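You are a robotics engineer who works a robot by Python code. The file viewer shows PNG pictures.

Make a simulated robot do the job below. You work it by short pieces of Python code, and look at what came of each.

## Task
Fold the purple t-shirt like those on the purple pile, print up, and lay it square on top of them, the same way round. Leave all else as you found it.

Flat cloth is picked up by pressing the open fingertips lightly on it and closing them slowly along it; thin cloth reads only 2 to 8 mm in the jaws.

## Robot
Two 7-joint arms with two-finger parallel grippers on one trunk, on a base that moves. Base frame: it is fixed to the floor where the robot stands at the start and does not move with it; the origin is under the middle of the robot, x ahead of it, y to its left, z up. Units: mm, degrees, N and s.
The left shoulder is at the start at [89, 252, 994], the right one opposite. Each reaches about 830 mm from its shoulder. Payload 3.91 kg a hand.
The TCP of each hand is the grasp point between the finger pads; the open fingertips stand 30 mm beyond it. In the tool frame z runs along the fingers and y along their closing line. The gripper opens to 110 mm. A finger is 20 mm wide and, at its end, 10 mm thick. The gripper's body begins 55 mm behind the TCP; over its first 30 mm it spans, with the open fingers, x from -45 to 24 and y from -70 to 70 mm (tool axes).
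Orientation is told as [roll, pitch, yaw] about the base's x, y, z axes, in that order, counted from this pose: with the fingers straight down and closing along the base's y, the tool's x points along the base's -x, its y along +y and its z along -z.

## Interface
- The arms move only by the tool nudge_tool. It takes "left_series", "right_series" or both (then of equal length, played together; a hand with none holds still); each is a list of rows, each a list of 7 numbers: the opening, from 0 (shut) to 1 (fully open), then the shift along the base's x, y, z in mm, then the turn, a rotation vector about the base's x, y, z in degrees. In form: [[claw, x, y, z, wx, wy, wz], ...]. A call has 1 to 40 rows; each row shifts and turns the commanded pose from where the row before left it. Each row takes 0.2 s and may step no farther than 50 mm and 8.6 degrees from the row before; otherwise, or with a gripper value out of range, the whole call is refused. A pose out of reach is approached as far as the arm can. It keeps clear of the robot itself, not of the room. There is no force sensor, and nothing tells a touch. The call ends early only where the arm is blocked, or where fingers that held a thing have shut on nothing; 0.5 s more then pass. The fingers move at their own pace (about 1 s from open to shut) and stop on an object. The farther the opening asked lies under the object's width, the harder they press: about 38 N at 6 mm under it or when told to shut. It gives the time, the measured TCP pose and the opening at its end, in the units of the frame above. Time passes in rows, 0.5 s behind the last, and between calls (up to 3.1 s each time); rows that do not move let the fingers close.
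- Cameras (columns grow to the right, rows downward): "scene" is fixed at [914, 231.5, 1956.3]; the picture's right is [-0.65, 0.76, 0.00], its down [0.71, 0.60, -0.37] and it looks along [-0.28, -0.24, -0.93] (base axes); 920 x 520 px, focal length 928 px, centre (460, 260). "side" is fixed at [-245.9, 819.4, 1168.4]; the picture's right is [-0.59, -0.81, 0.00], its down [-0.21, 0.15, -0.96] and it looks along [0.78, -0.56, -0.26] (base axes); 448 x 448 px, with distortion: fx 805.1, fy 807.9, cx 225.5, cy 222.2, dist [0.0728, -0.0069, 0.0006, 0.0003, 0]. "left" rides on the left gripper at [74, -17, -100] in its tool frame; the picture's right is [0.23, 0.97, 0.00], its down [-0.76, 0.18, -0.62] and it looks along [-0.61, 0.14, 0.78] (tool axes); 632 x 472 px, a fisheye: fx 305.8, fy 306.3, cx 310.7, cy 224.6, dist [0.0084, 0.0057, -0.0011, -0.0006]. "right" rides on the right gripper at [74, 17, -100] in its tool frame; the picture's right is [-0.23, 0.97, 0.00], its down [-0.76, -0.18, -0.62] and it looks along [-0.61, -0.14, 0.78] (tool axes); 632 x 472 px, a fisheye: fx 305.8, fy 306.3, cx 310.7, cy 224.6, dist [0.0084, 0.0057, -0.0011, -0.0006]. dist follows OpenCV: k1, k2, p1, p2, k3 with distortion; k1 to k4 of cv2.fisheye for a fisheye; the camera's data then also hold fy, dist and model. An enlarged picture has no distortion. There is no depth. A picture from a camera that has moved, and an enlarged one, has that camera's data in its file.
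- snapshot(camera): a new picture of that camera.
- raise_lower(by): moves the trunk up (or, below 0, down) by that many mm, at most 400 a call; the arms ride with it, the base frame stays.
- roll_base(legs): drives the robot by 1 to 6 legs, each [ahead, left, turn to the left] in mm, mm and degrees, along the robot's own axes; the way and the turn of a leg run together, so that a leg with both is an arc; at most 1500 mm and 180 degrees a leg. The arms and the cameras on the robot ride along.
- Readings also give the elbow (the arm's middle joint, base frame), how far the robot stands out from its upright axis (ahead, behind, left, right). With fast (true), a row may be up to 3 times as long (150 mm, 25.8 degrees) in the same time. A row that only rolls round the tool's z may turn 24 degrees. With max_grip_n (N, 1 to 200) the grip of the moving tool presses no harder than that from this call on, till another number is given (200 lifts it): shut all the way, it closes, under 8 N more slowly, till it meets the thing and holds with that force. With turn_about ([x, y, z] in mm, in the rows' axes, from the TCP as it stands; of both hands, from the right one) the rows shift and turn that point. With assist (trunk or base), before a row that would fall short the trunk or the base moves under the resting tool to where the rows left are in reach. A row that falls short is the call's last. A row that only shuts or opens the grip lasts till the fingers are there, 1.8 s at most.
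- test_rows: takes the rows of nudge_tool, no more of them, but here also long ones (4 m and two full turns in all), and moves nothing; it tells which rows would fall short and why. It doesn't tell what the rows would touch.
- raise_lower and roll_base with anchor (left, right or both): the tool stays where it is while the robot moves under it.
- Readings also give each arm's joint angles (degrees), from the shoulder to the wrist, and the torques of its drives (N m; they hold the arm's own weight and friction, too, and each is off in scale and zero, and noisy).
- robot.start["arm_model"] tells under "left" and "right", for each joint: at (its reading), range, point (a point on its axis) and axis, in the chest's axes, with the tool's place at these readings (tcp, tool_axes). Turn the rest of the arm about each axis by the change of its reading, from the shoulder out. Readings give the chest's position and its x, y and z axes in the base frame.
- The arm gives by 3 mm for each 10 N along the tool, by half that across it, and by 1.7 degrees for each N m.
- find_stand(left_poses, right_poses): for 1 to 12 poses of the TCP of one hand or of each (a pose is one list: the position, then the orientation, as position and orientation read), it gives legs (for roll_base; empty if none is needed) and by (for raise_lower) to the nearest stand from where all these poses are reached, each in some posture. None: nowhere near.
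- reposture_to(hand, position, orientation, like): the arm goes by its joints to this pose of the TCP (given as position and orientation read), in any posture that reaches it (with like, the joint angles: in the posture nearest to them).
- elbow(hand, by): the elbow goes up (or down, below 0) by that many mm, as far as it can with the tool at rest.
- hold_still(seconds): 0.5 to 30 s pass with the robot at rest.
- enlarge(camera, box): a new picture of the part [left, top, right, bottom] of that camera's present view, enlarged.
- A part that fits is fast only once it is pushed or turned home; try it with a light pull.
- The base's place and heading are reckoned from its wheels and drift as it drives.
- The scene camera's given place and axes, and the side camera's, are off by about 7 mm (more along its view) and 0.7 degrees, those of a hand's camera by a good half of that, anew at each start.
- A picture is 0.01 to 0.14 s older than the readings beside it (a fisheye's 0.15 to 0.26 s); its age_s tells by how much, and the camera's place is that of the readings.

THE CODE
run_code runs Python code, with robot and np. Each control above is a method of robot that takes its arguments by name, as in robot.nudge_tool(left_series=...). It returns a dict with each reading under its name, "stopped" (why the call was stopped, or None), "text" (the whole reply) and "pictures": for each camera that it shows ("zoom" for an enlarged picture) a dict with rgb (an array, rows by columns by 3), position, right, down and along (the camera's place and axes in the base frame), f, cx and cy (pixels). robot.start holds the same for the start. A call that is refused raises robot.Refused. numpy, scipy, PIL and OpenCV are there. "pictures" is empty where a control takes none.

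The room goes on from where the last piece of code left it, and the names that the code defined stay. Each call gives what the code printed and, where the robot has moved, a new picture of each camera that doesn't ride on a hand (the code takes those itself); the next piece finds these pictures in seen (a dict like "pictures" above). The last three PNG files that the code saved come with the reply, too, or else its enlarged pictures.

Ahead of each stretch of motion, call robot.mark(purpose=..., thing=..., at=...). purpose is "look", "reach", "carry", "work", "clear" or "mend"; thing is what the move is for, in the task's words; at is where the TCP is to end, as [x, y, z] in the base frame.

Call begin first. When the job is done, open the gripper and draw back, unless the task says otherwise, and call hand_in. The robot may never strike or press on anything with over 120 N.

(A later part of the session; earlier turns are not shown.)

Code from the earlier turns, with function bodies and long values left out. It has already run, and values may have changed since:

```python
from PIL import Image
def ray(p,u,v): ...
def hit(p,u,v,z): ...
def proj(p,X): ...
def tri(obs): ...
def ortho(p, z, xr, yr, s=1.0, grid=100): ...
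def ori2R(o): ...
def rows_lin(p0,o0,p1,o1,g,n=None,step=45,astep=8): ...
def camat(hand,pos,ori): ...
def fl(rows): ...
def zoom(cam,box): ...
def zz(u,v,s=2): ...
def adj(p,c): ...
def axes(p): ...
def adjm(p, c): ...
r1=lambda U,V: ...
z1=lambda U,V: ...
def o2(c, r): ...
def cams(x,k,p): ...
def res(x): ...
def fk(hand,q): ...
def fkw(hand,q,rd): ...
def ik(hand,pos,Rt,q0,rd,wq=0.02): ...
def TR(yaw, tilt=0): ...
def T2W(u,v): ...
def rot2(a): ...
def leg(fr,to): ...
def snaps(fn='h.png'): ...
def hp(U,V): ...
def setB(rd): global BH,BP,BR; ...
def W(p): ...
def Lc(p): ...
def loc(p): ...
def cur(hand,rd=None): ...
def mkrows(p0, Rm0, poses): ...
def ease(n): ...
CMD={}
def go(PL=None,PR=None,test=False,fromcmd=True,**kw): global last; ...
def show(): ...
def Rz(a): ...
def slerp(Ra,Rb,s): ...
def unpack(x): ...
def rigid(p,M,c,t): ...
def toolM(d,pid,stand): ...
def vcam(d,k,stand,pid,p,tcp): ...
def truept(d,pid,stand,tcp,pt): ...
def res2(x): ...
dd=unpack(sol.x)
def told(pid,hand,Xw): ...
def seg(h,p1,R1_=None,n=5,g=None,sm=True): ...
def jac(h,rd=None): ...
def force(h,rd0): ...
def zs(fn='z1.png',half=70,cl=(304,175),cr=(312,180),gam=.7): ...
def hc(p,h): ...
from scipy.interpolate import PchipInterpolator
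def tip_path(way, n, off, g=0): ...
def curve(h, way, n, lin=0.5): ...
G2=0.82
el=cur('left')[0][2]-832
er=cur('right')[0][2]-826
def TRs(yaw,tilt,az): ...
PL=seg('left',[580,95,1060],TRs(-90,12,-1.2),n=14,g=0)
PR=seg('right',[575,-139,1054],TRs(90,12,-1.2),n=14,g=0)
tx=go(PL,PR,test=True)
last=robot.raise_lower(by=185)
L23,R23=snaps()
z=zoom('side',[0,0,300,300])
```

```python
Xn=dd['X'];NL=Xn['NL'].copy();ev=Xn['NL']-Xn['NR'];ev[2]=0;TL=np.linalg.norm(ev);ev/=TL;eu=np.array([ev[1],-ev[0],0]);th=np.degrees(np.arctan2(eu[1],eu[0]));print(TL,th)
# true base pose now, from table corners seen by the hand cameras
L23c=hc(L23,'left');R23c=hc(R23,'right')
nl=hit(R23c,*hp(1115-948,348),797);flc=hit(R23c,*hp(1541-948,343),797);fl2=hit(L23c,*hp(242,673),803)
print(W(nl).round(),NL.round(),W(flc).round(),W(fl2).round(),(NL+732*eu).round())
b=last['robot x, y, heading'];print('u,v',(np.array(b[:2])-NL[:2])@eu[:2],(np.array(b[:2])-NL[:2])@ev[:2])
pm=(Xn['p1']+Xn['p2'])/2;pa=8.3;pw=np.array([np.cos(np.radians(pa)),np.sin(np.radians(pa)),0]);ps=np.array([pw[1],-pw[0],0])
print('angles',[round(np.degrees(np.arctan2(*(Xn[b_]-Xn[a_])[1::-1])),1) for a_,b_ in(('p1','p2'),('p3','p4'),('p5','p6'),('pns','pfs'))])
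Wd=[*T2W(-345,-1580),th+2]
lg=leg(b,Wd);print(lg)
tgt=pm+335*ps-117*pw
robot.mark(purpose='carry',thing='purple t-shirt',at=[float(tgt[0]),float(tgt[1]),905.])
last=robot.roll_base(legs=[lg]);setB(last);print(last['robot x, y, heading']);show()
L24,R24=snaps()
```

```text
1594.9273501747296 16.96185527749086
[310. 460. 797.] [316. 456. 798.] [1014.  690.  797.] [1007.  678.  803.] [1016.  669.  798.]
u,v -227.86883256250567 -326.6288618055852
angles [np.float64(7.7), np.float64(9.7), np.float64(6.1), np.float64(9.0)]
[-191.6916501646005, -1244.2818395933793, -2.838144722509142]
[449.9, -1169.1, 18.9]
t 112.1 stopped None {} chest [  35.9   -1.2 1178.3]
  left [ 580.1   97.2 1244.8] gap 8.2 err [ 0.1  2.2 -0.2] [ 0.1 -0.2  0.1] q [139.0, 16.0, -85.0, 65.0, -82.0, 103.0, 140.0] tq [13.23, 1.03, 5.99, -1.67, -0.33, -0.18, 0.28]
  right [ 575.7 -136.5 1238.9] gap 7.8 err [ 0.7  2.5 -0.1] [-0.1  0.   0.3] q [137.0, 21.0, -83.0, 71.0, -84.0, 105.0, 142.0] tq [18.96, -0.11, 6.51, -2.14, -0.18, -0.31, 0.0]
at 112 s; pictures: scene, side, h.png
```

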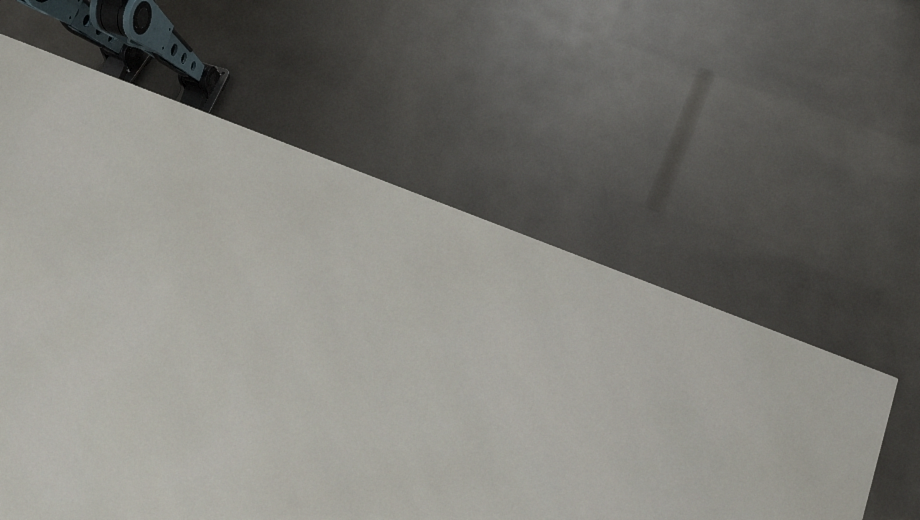

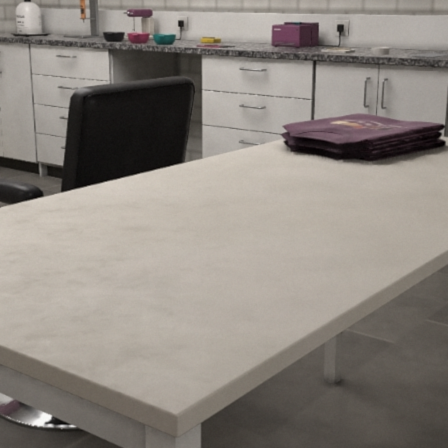

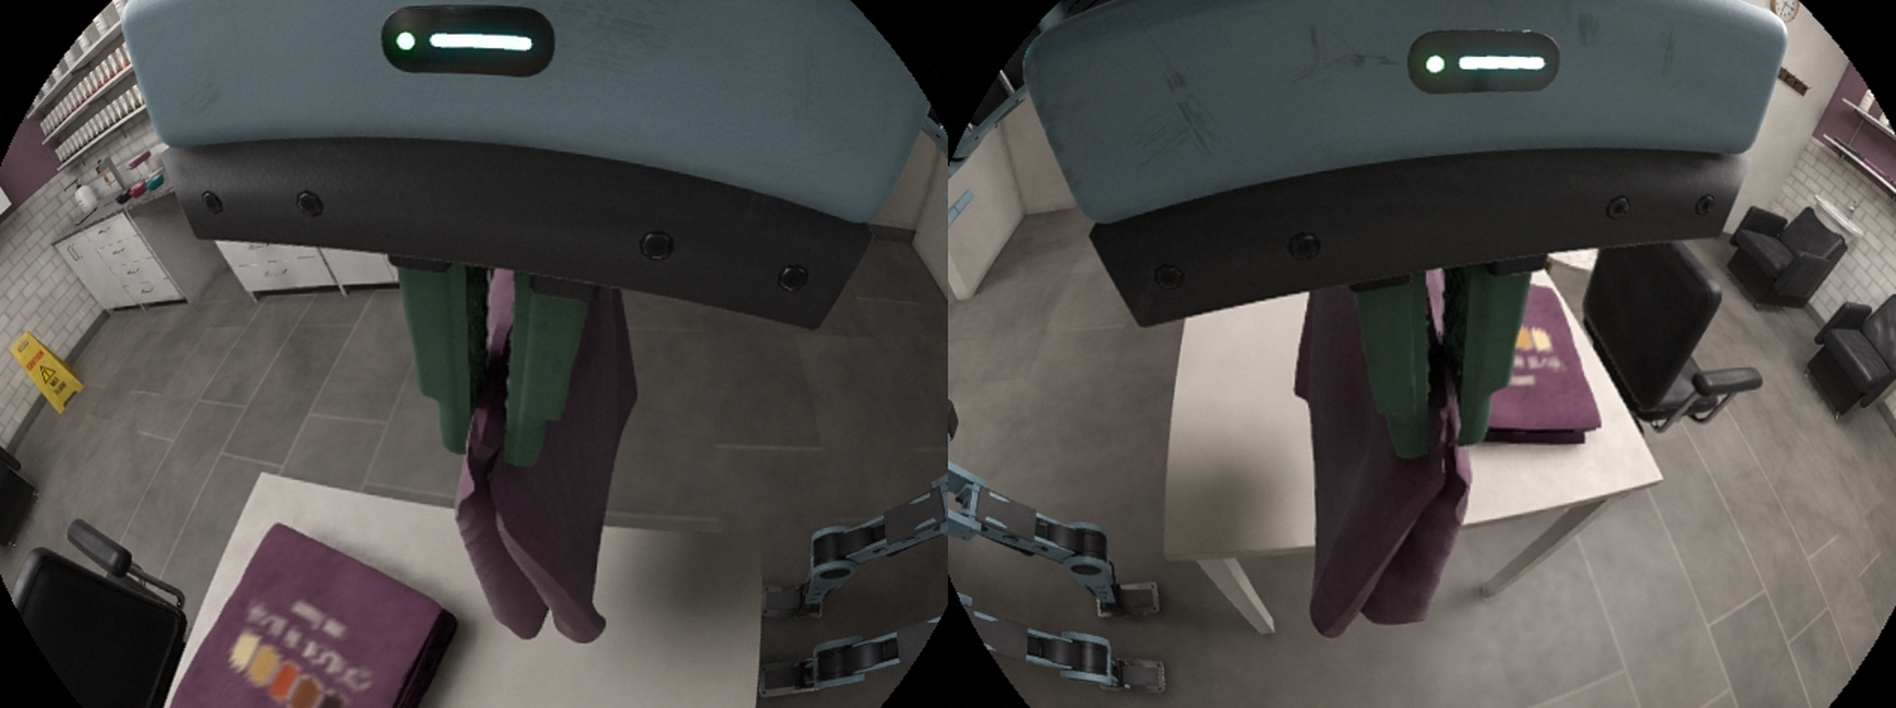

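```python
L24c=hc(L24,'left');R24c=hc(R24,'right')
nr=hit(R24c,*hp(1165-948,556),797);fr=hit(R24c,*hp(1662-948,479),797);fr2=hit(L24c,*hp(261,473),803)
print(nr.round(),fr.round(),fr2.round(),'|',Lc(Xn['NR']).round(),Lc(Xn['FR']).round())
print('far fold corner',tri([(L24c,*hp(274,523)),(R24c,*hp(1601-948,428))]))
print('fold near',hit(L24c,*hp(441,607),858).round(),'model',Lc(pm+357*ps-135*pw).round(),Lc(pm+357*ps+135*pw).round())
Image.fromarray(np.hstack([ortho(L24c,859,(600,1100),(-100,500),1.4,50),ortho(R24c,853,(600,1100),(-100,500),1.4,50)])).save('o.png')
rdl=dict(last);rdl['chest position']=Lc(last['chest position']);rdl['chest axes']=(BR.T@np.array(last['chest axes']).T).T
for hand,sg in(('left',1),('right',-1)):
    q=np.array(last[hand+'_joint angles'])
    for pos,t in [([580,117*sg,1244],12),([700,117*sg,1230],30),([730,117*sg,1210],30),([750,117*sg,1200],35),([560,117*sg,1050],30),([400,117*sg,905],35),([370,117*sg,905],35),([370,117*sg,900],40),([330,117*sg,950],35)]:
        q,e=ik(hand,np.array(pos),TR(-90*sg,t),q,rdl);print('  ',pos,t,q.round(),round(e,1),fkw(hand,q,rdl)[2][3].round())
```

```text
[365. -32. 797.] [1094.  -41.  797.] [1093.  -44.  803.] | [346. -14. 798.] [1079.  -39.  799.]
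far fold corner (array([976.9,  45.5, 850.3]), [np.float64(2.3), np.float64(2.3)])
fold near [714. 100. 858.] model [704.  99. 842.] [970.  49. 842.]
   [580, 117, 1244] 12 [139.  18. -85.  67. -81. 103. 140.] 0.0 [ 347.  327. 1313.]
   [700, 117, 1230] 30 [136.  10. -90.  48. -94.  84. 128.] 0.0 [ 362.  280. 1296.]
   [730, 117, 1210] 30 [133.   4. -91.  33. -95.  81. 120.] 0.0 [ 369.  243. 1282.]
   [750, 117, 1200] 35 [131.   4. -92.  34. -97.  74. 121.] 0.0 [ 372.  244. 1273.]
   [560, 117, 1050] 30 [ 125.   32.  -97.  106. -110.   79.  167.] 0.0 [ 347.  402. 1226.]
   [400, 117, 905] 35 [  72.   35.  -74.  137. -157.  105.  172.] 0.0 [278. 416. 985.]
   [370, 117, 905] 35 [  68.   34.  -73.  141. -161.  110.  172.] 0.0 [265. 411. 966.]
   [370, 117, 900] 40 [  68.   35.  -76.  142. -164.  108.  172.] 8.4 [263. 416. 969.]
   [330, 117, 950] 35 [  71.   31.  -68.  144. -149.  115.  172.] 35.1 [283. 399. 978.]
   [580, -117, 1244] 12 [137.  18. -83.  67. -84. 105. 141.] 0.0 [ 351. -327. 1307.]
   [700, -117, 1230] 30 [135.  10. -88.  48. -97.  85. 128.] 0.0 [ 364. -281. 1293.]
   [730, -117, 1210] 30 [132.   4. -88.  34. -97.  81. 120.] 0.0 [ 370. -244. 1279.]
   [750, -117, 1200] 35 [ 131.    4.  -89.   34. -100.   75.  121.] 0.0 [ 373. -245. 1270.]
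   [560, -117, 1050] 30 [ 123.   32.  -94.  106. -111.   81.  166.] 0.0 [ 349. -403. 1217.]
   [400, -117, 905] 35 [  72.   34.  -74.  136. -157.  106.  172.] 0.0 [ 279. -416.  984.]
   [370, -117, 905] 35 [  67.   33.  -73.  141. -161.  111.  172.] 0.0 [ 266. -410.  965.]
   [370, -117, 900] 40 [  68.   34.  -75.  141. -164.  109.  172.] 8.8 [ 265. -416.  968.]
   [330, -117, 950] 35 [  71.   31.  -68.  144. -149.  115.  172.] 35.1 [ 284. -400.  976.]
at 112 s; pictures: o.png
```

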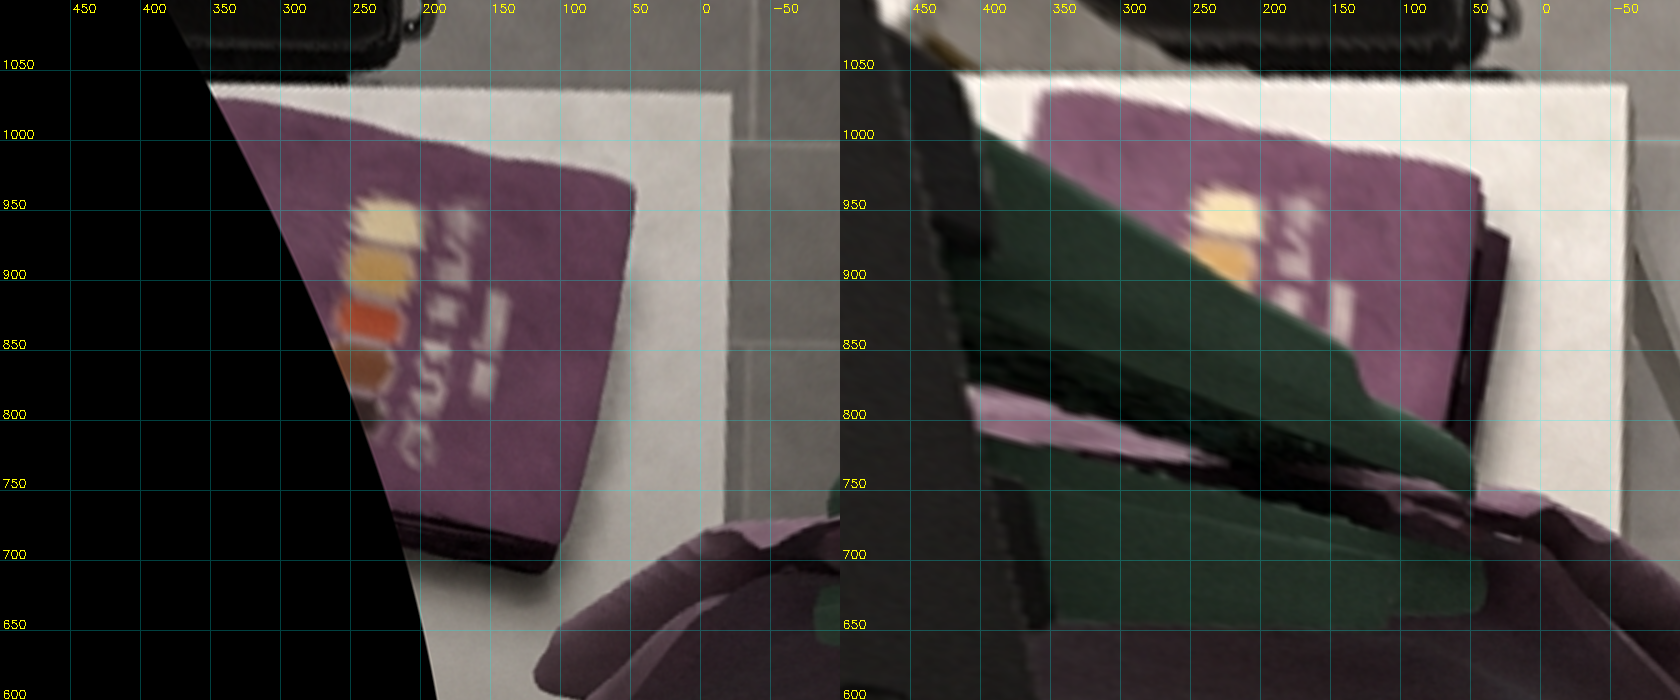

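```python
ZL24=zoom('left',[205,20,345,160]);ZR24=zoom('right',[290,20,430,160])
print('hem L corner',tri([(L24c,*hp(597,637)),(R24c,*hp(1296-948,391))]),'hem R corner',tri([(L24c,*hp(637,394)),(R24c,*hp(1320-948,632))]))
print('tips',[ (cur(h)[0]+cur(h)[1]@[0,0,30]).round() for h in('left','right')])
for h in('left','right'): CMD[h]=cur(h)
def lay(way,n,x0,yc=0,az=0,half=117,zt=(863,857),g=0,first=True):
    # way rows: (s, h, tilt); pile neck at x0,yc, its axis turned by az
    way=np.array(way,float);s=np.r_[0,np.cumsum(np.linalg.norm(np.diff(way[:,:2],axis=0),axis=1))];f=PchipInterpolator(s/s[-1],way)
    t=np.arange(1,n+1)/n;ss=0.6*t+0.4*t*t*(3-2*t);out=[]
    for (h,yaw,sg),z0 in zip((('left',-90,1),('right',90,-1)),zt):
        PP=[]
        for s_,hh,ti in f(ss):
            Rm=TRs(yaw,ti,az);PP.append((g,np.array([x0,yc,z0+hh])+Rz(az)@[-s_,sg*half,0]-Rm@[0,0,30],Rm))
        out.append(PP)
    return out
for x0,t0,t1 in[(760,40,25),(760,40,15),(780,45,20),(740,35,20),(800,50,25)]:
    way=[(x0-586,352,12),(60,345,(12+t0)/2),(-35,310,t0),(-25,285,t0),(60,268,t0-5),(140,210,30),(235,115,t1),(325,22,t1)]
    PL,PR=lay(way,36,x0)
    print(x0,t0,t1,go(PL,PR,test=True))
```

```text
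hem L corner (array([547.7, 113.9, 908.4]), [np.float64(0.5), np.float64(0.5)]) hem R corner (array([ 532.1, -155.3,  914. ]), [np.float64(5.7), np.float64(5.7)])
tips [array([ 586.,   97., 1215.]), array([ 582., -137., 1210.])]
760 40 25 every row is in reach
760 40 15 every row is in reach
780 45 20 every row is in reach
740 35 20 every row is in reach
800 50 25 every row is in reach
at 113 s; pictures: scene, side, 174_zoom.png, 175_zoom.png
```

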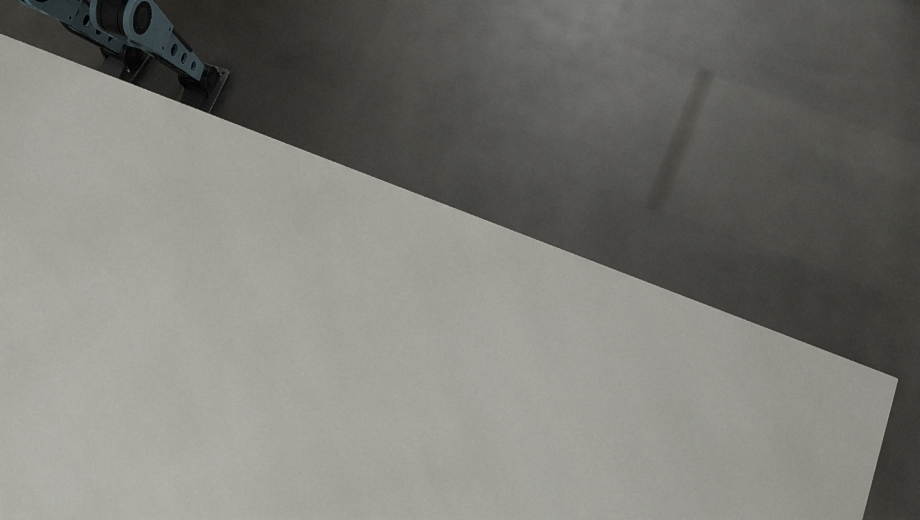

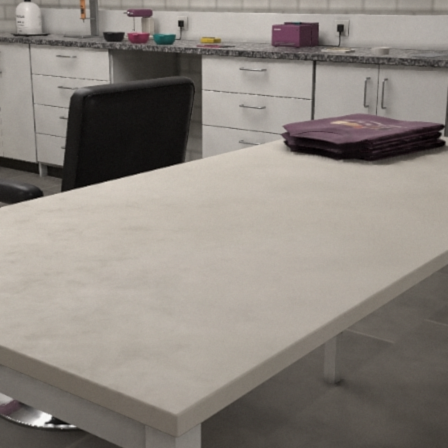

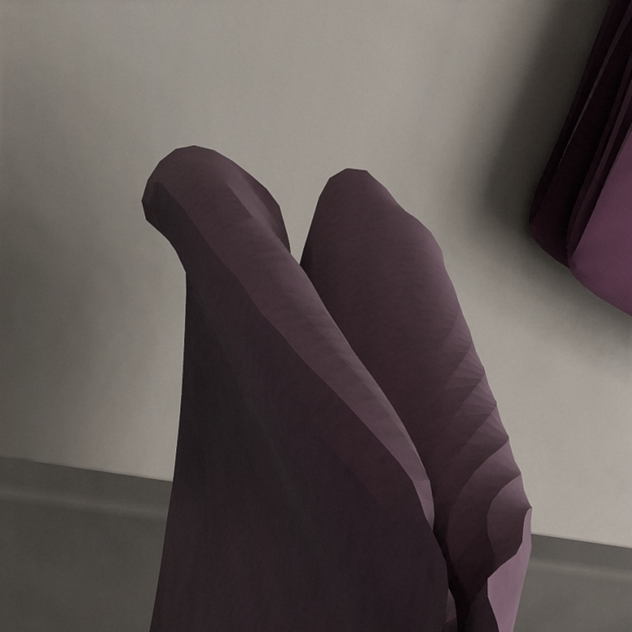

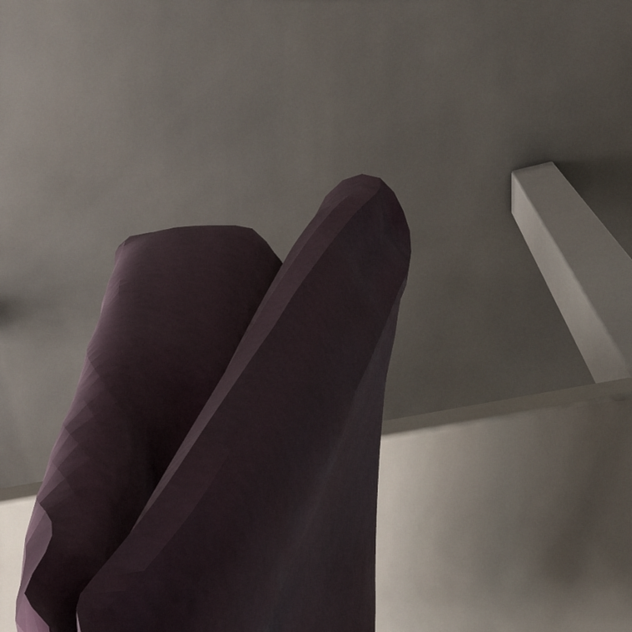

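```python
lgs=[leg([0,0,0],[355,-385,78.6]),leg([355,-385,78.6],[745,-323,78.6])];print(np.round(lgs),W([745,-323,0]),BH+78.6)
last=robot.roll_base(legs=lgs);setB(last);print(last['robot x, y, heading']);show()
L25,R25=snaps()
L25c=hc(L25,'left');R25c=hc(R25,'right')
Image.fromarray(np.hstack([ortho(L25c,859,(280,900),(-250,250),1.6,50),ortho(R25c,853,(280,900),(-250,250),1.6,50)])).save('o.png')
z=zoom('side',[260,10,448,198]);Image.fromarray((255*(z['rgb']/255.)**.6).astype(np.uint8)).resize((900,900),Image.LANCZOS).save('z2.png')
```

```text
[[  33. -566.   79.]
 [ 138. -370.    0.]] [ 1259.3589184  -1233.36709434     0.        ] 97.5
[1264.3, -1210.3, 100.2]
t 121.8 stopped None {'cut short': 'leg 1'} chest [  35.7    3.3 1178.3]
  left [ 580.   101.6 1244.8] gap 7.8 err [-0.1  4.4  0. ] [-0.  -0.2 -0.1] q [139.0, 16.0, -85.0, 65.0, -82.0, 103.0, 140.0] tq [13.03, 0.96, 5.85, -1.69, -0.28, -0.14, 0.35]
  right [ 575.8 -132.4 1238.9] gap 7.5 err [0.1 4.2 0. ] [-0.  -0.1 -0.2] q [137.0, 21.0, -83.0, 71.0, -84.0, 105.0, 142.0] tq [19.13, -0.12, 6.51, -1.77, -0.16, -0.26, -0.05]
at 123 s; pictures: scene, side, h.png, o.png, z2.png
```

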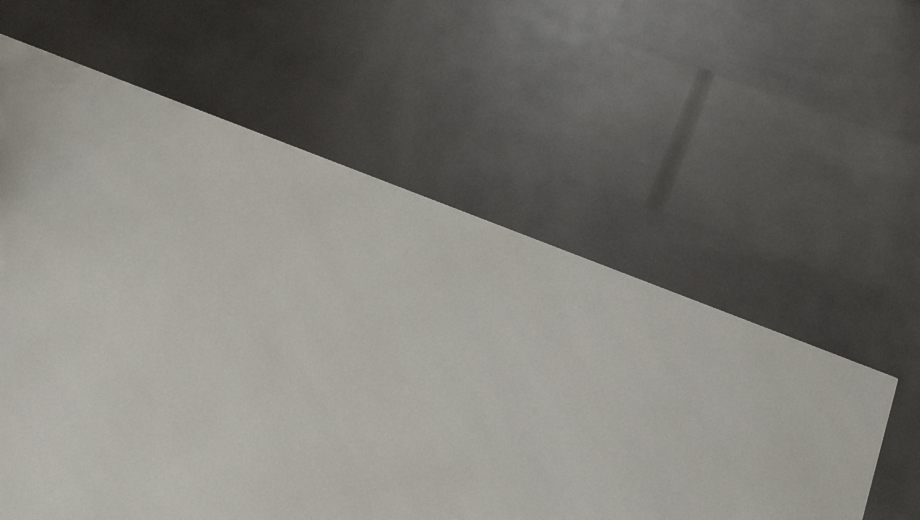

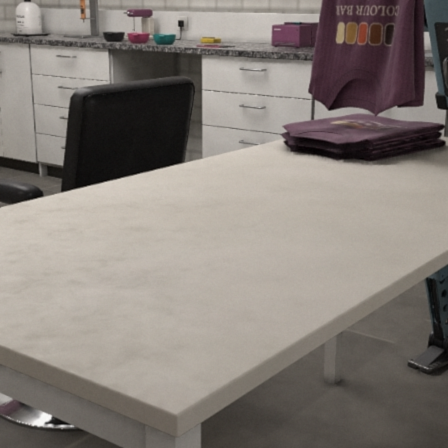

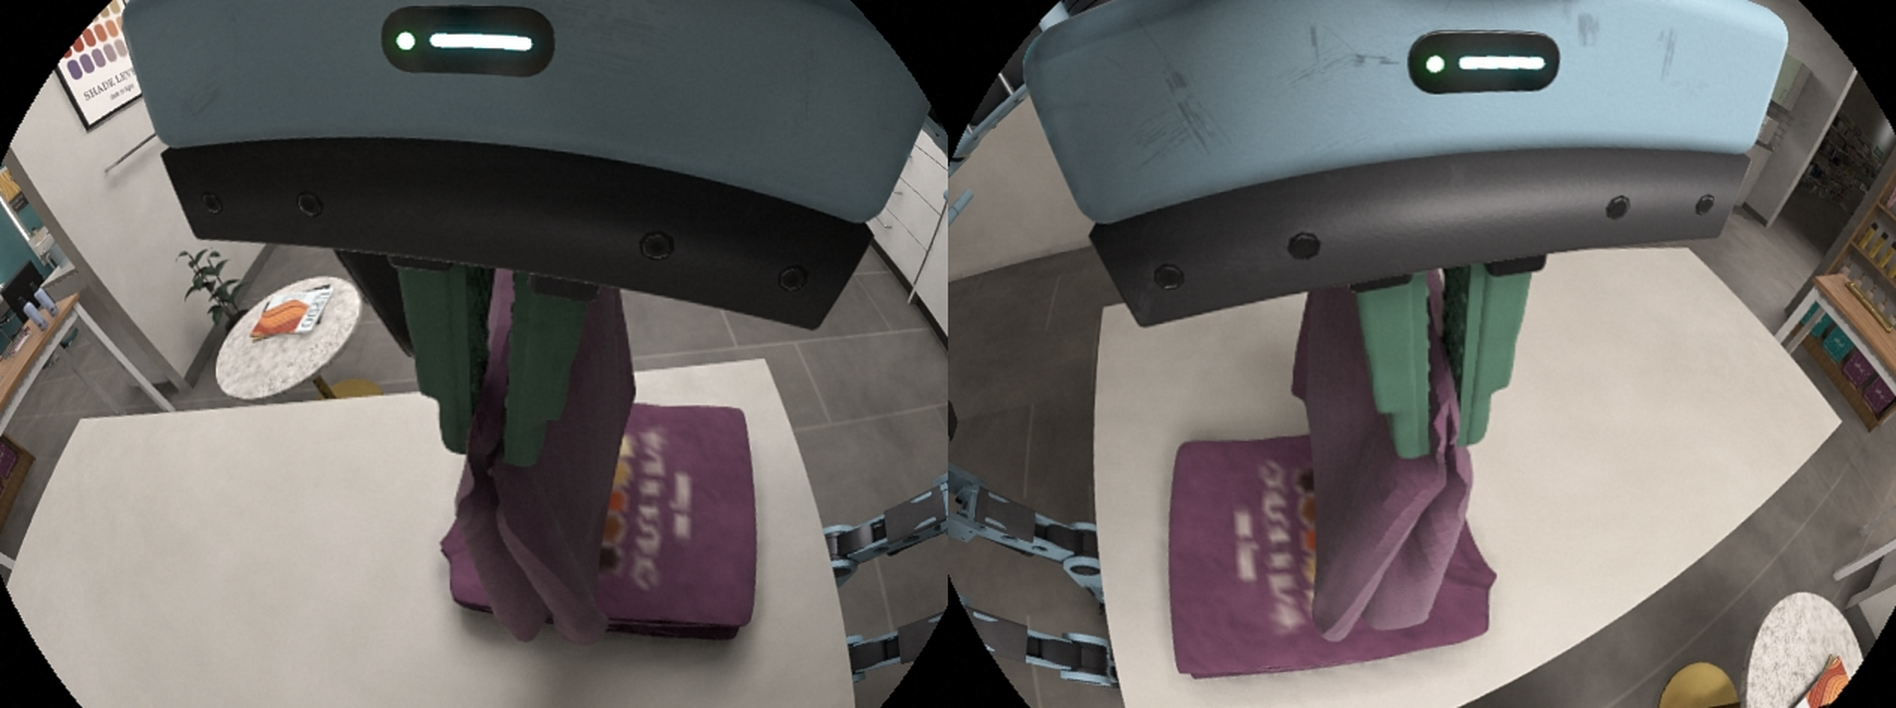

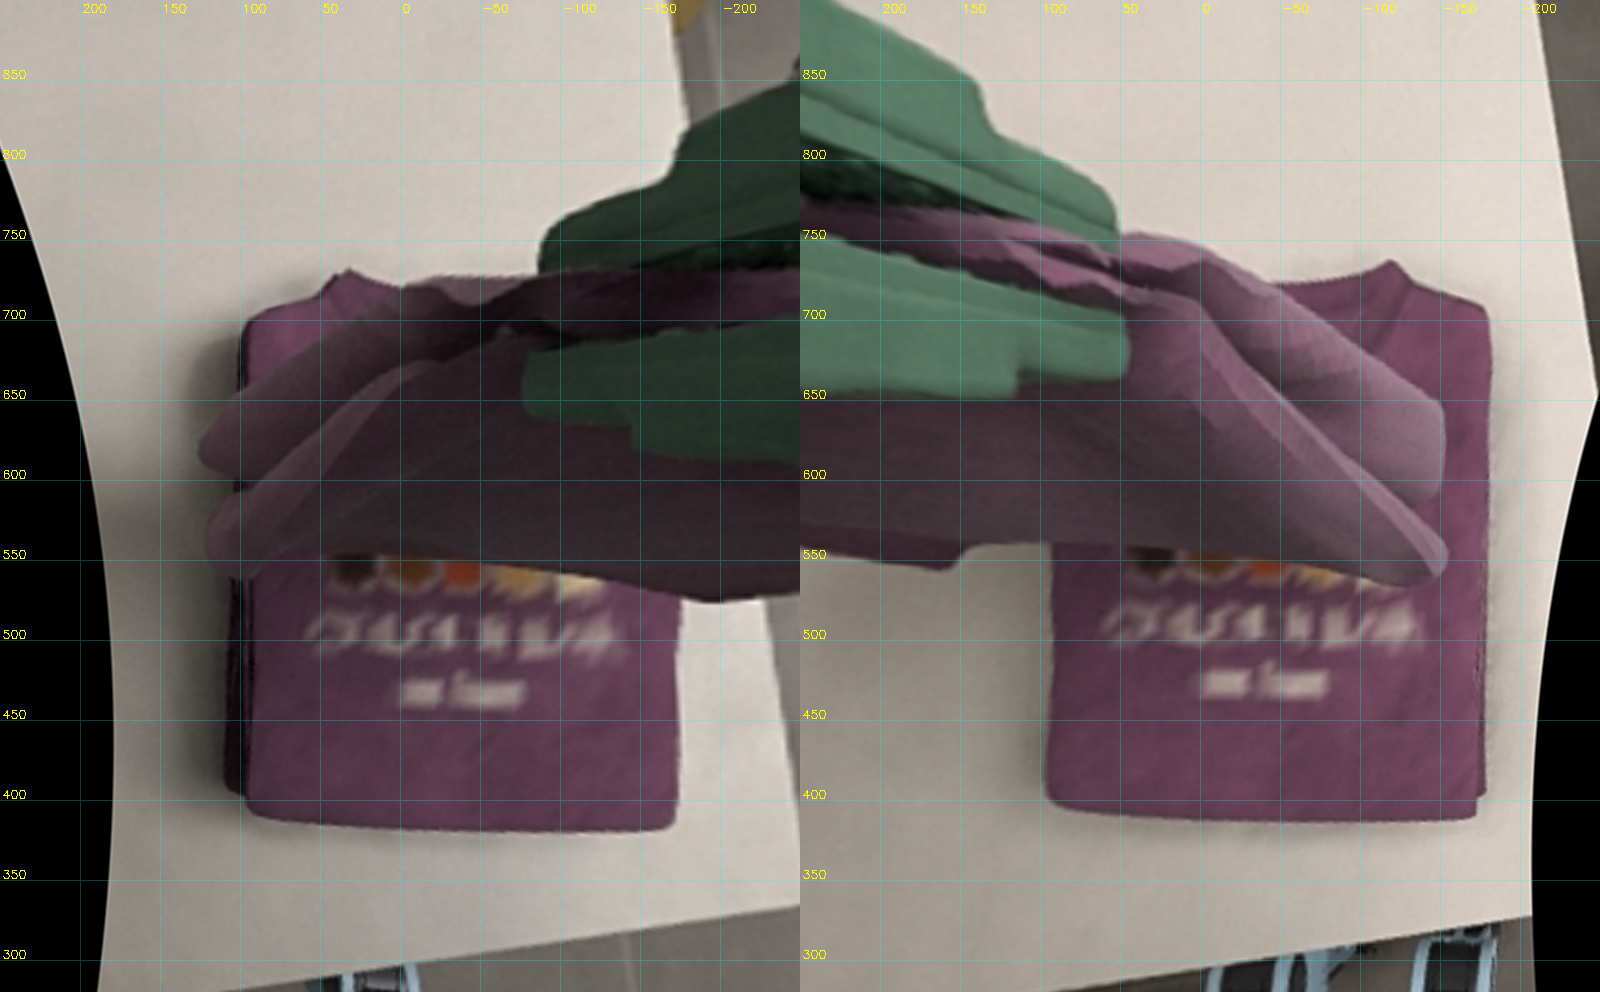

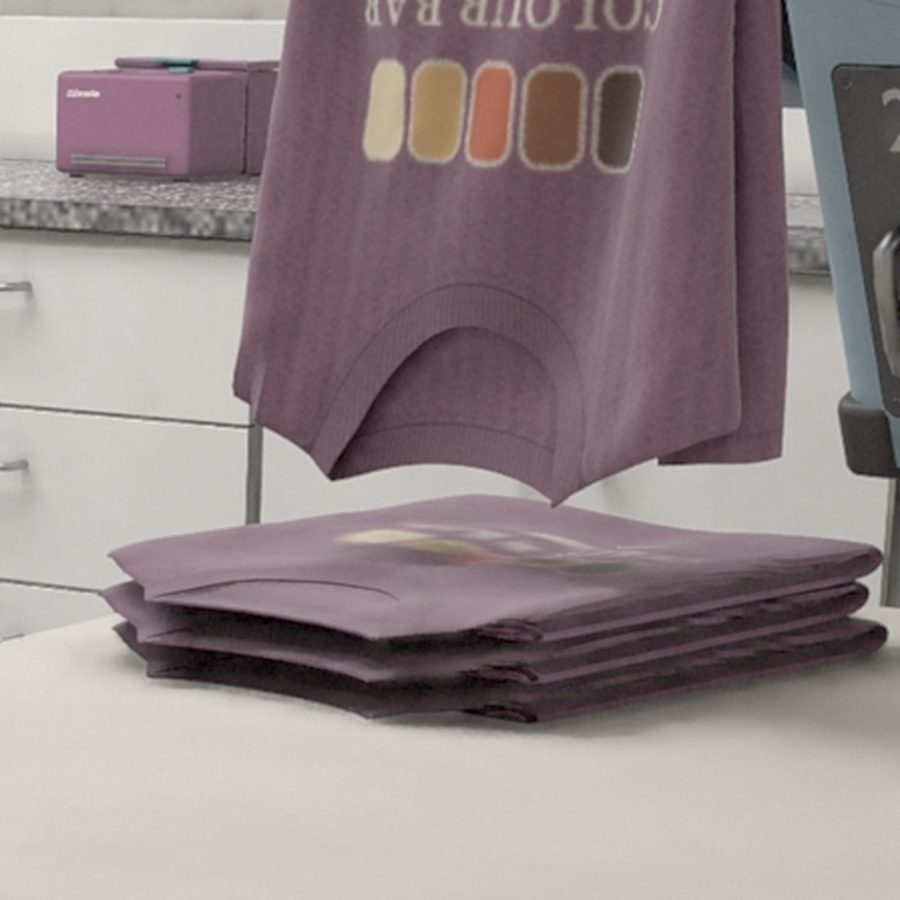

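```python
for h in('left','right'): CMD[h]=cur(h)
X0_,YC,AZ=740,-42,-0.5;ZP=(862,856)
def blend(PP,h,k):
    # fade the offset between the commanded pose and the path's own start out over k rows
    return PP
way=[(156,353,12),(40,350,26),(-25,338,35),(-36,315,35),(-22,298,34),(30,288,32)]
PL,PR=lay(way,16,X0_,YC,AZ,zt=ZP)
S0=lay([way[0],(way[0][0]-1e-3,way[0][1],way[0][2])],1,X0_,YC,AZ,zt=ZP)
for PP,s0,h in((PL,S0[0][0],'left'),(PR,S0[1][0],'right')):
    d=CMD[h][0]-s0[1];print(d.round(1))
    for i,(g,p,Rm) in enumerate(PP): p+=d*max(0,1-(i+1)/9)
tx=go(PL,PR,test=True);print(tx)
def sidez(fn='z2.png',box=(260,10,448,198)):
    z=zoom('side',box);Image.fromarray((255*(z['rgb']/255.)**.6).astype(np.uint8)).resize((900,900),Image.LANCZOS).save(fn);return z
if tx.startswith('every'):
    go(PL,PR);L26,R26=snaps();a,b=zs(half=110,cl=(260,120),cr=(355,120));_=sidez()
```

```text
[ 1.2 25.2  0.5]
[-1.  25.2  0.6]
left hand would fall short: row 10, 11 (row 10: the arm would meet the robot's body; short by 11.0 mm and 1.0 degrees; another posture of the arm reaches the last pose; with assist the robot looks for a place from which the rows are in reach)
at 123 s; pictures: scene, side
```

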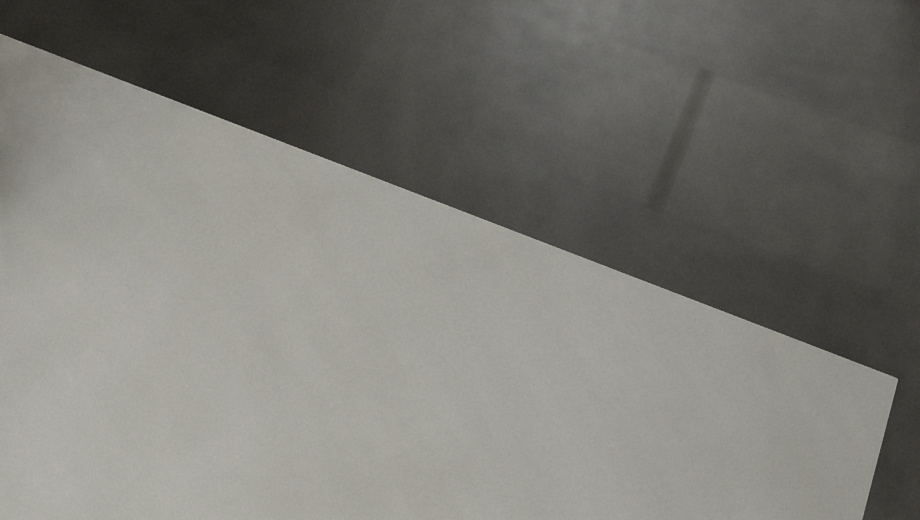

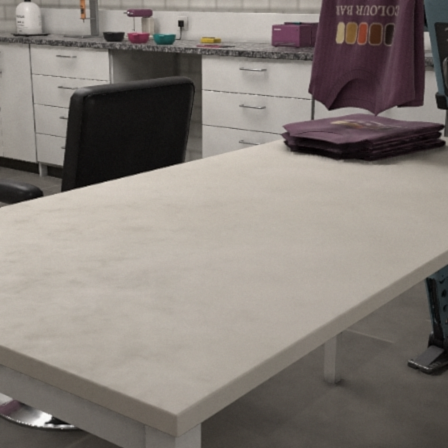

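```python
def stage1(t0,sm):
    way=[(156,353,12),(40,350,t0*.75),(sm+10,338,t0),(sm,315,t0),(sm+12,298,t0-1),(30,288,t0-6)]
    PL,PR=lay(way,16,X0_,YC,AZ,zt=ZP)
    for PP,s0,h in((PL,S0[0][0],'left'),(PR,S0[1][0],'right')):
        d=CMD[h][0]-s0[1]
        for i,(g,p,Rm) in enumerate(PP): p+=d*max(0,1-(i+1)/9)
    return PL,PR
for t0,sm,t1 in[(42,-34,25),(45,-34,30),(42,-30,35),(42,-30,20)]:
    PL,PR=stage1(t0,sm)
    QL,QR=lay([(30,288,t0-6),(70,274,33),(145,218,30),(235,122,t1),(327,24,t1)],20,X0_,YC,AZ,zt=ZP)
    print(t0,sm,t1,go(PL+QL,PR+QR,test=True))
```

```text
42 -34 25 every row is in reach
45 -34 30 every row is in reach
42 -30 35 every row is in reach
42 -30 20 every row is in reach
at 123 s; pictures: scene, side
```

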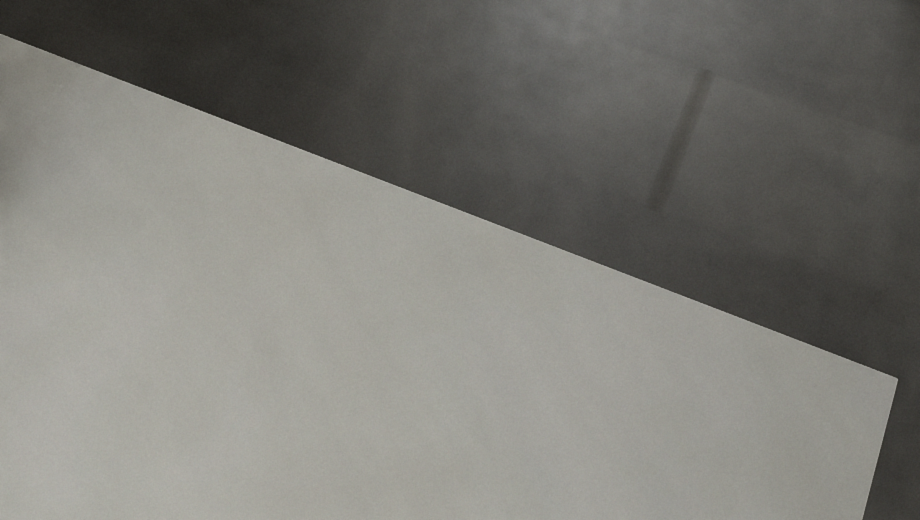

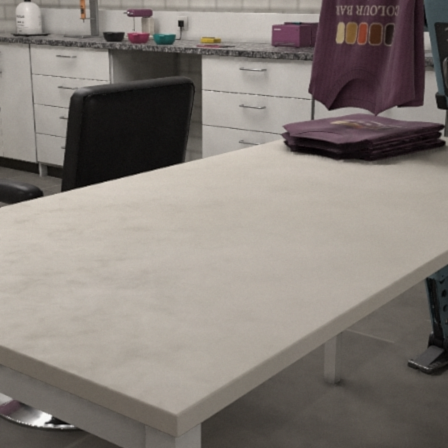

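```python
PL,PR=stage1(42,-27)
tx=go(PL,PR,test=True);print(tx)
if tx.startswith('every'):
    go(PL,PR);L26,R26=snaps();a,b=zs(half=110,cl=(230,140),cr=(385,140));_=sidez()
```

```text
every row is in reach
t 126.3 stopped None {"left joints allow a turn about the tool's z of": [310.0, -30.0], "right joints allow a turn about the tool's z of": [30.0, -310.0]} chest [  36.1    2.4 1178.4]
  left [ 693.8   74.5 1174.4] gap 7.8 err [ 0.4 -0.9  0.1] [-0.2  0.   0.1] q [131.0, 12.0, -92.0, 62.0, -103.0, 76.0, 142.0] tq [14.89, 0.63, 6.18, -1.92, -0.52, -0.24, 0.22]
  right [ 691.5 -159.3 1167.8] gap 7.5 err [ 0.2 -0.7 -0.5] [ 0.2 -0.2 -0.1] q [128.0, 25.0, -88.0, 72.0, -107.0, 78.0, 139.0] tq [21.13, -0.7, 7.43, -1.2, -0.42, -0.65, -0.08]
at 127 s; pictures: scene, side, h.png, z1.png, z2.png
```

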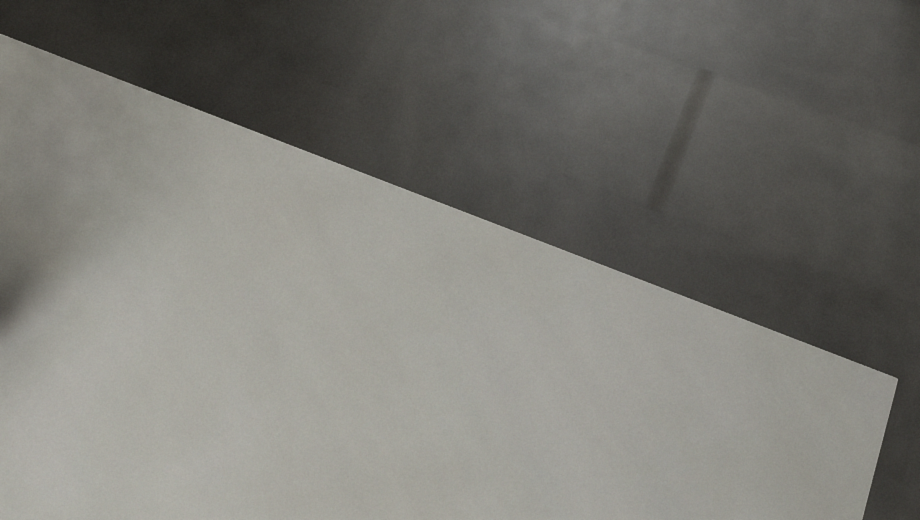

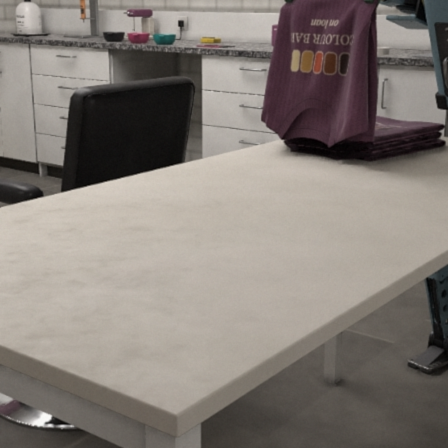

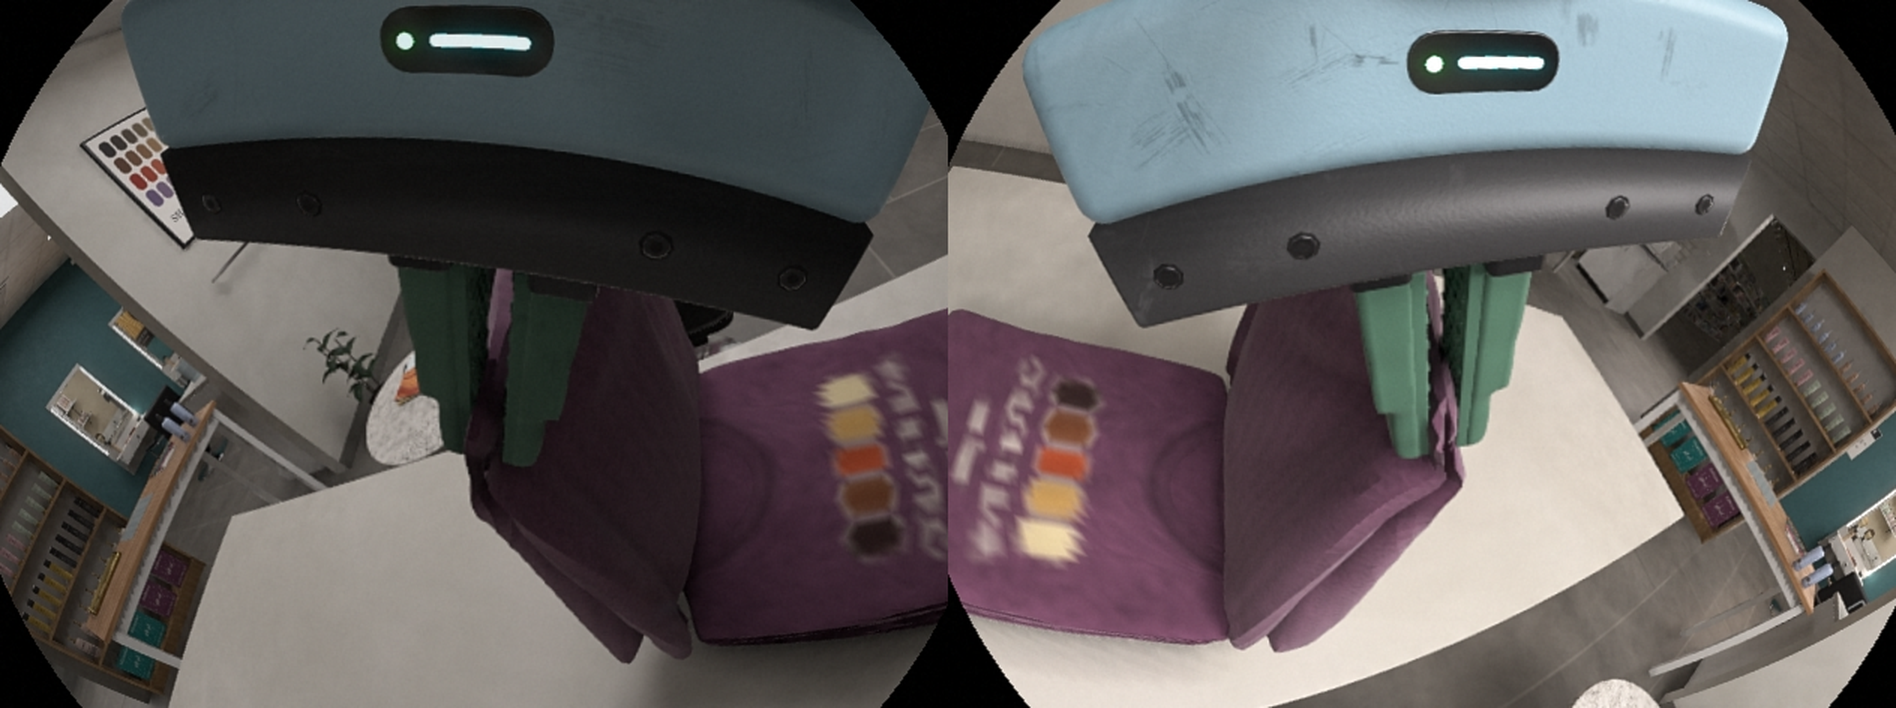

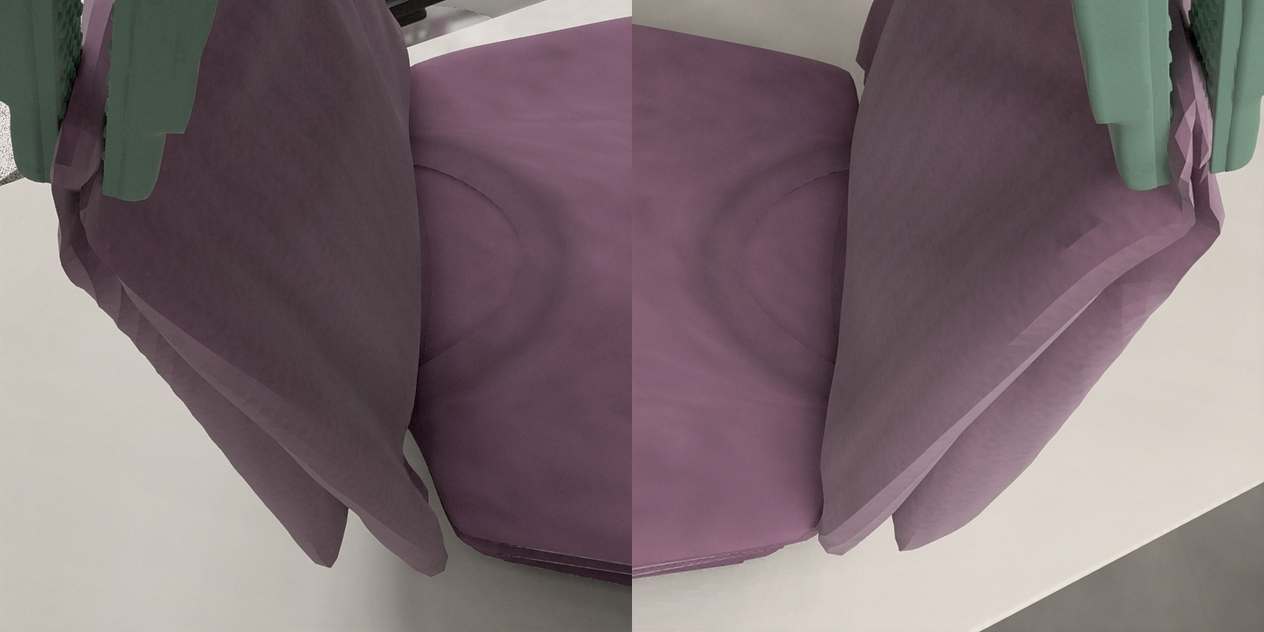

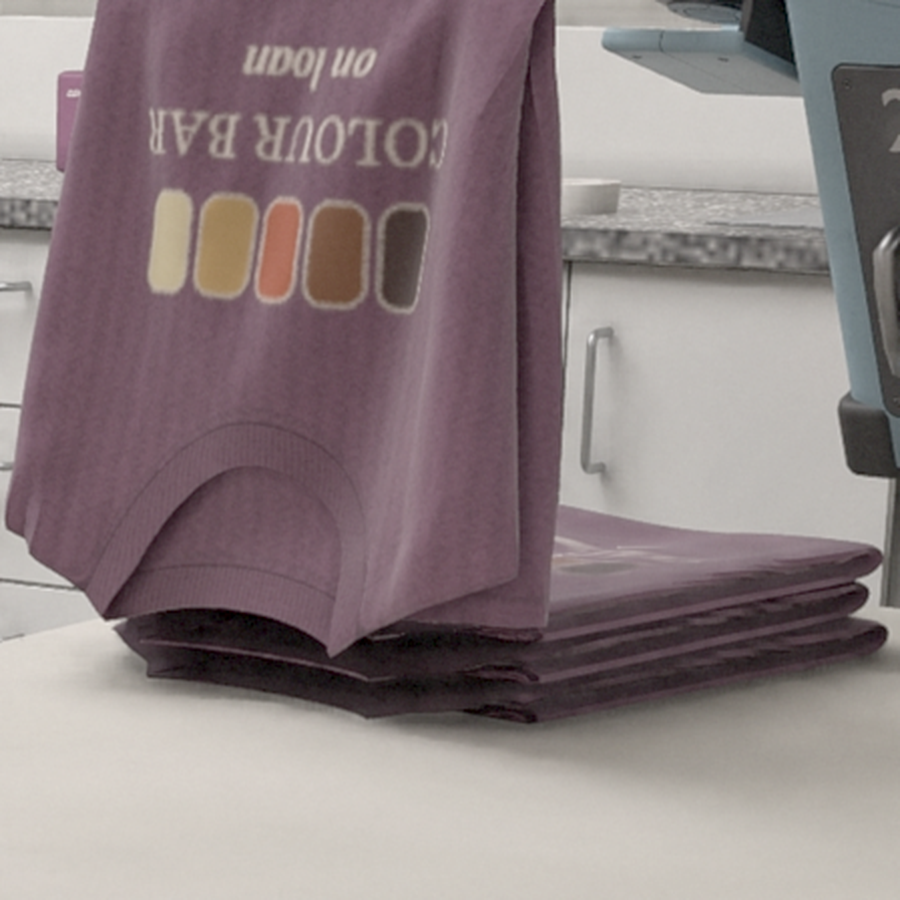

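```python
PL,PR=lay([(30,288,36),(70,272,34),(140,216,31),(190,165,30)],11,X0_,YC,AZ,zt=ZP)
tx=go(PL,PR,test=True);print(tx)
if tx.startswith('every'):
    go(PL,PR);L27,R27=snaps();a,b=zs(half=120,cl=(270,130),cr=(345,130));_=sidez()
```

```text
every row is in reach
t 129.8 stopped None {"left joints allow a turn about the tool's z of": [350.0, 0.0], "right joints allow a turn about the tool's z of": [10.0, -340.0]} chest [  35.7    2.3 1179.1]
  left [ 536.    75.5 1053. ] gap 7.8 err [ 0.  -1.3  0. ] [0.1 0.1 0. ] q [124.0, 26.0, -94.0, 107.0, -110.0, 83.0, 172.0] tq [11.67, 0.04, 7.2, -1.41, -0.58, -0.04, 0.25]
  right [ 534.5 -158.3 1047. ] gap 7.5 err [ 0.5 -1.1  0. ] [-0.1  0.2 -0. ] q [122.0, 41.0, -93.0, 114.0, -112.0, 82.0, 166.0] tq [16.15, -1.52, 7.78, -1.32, -0.49, -0.24, -0.08]
at 130 s; pictures: scene, side, h.png, z1.png, z2.png
```

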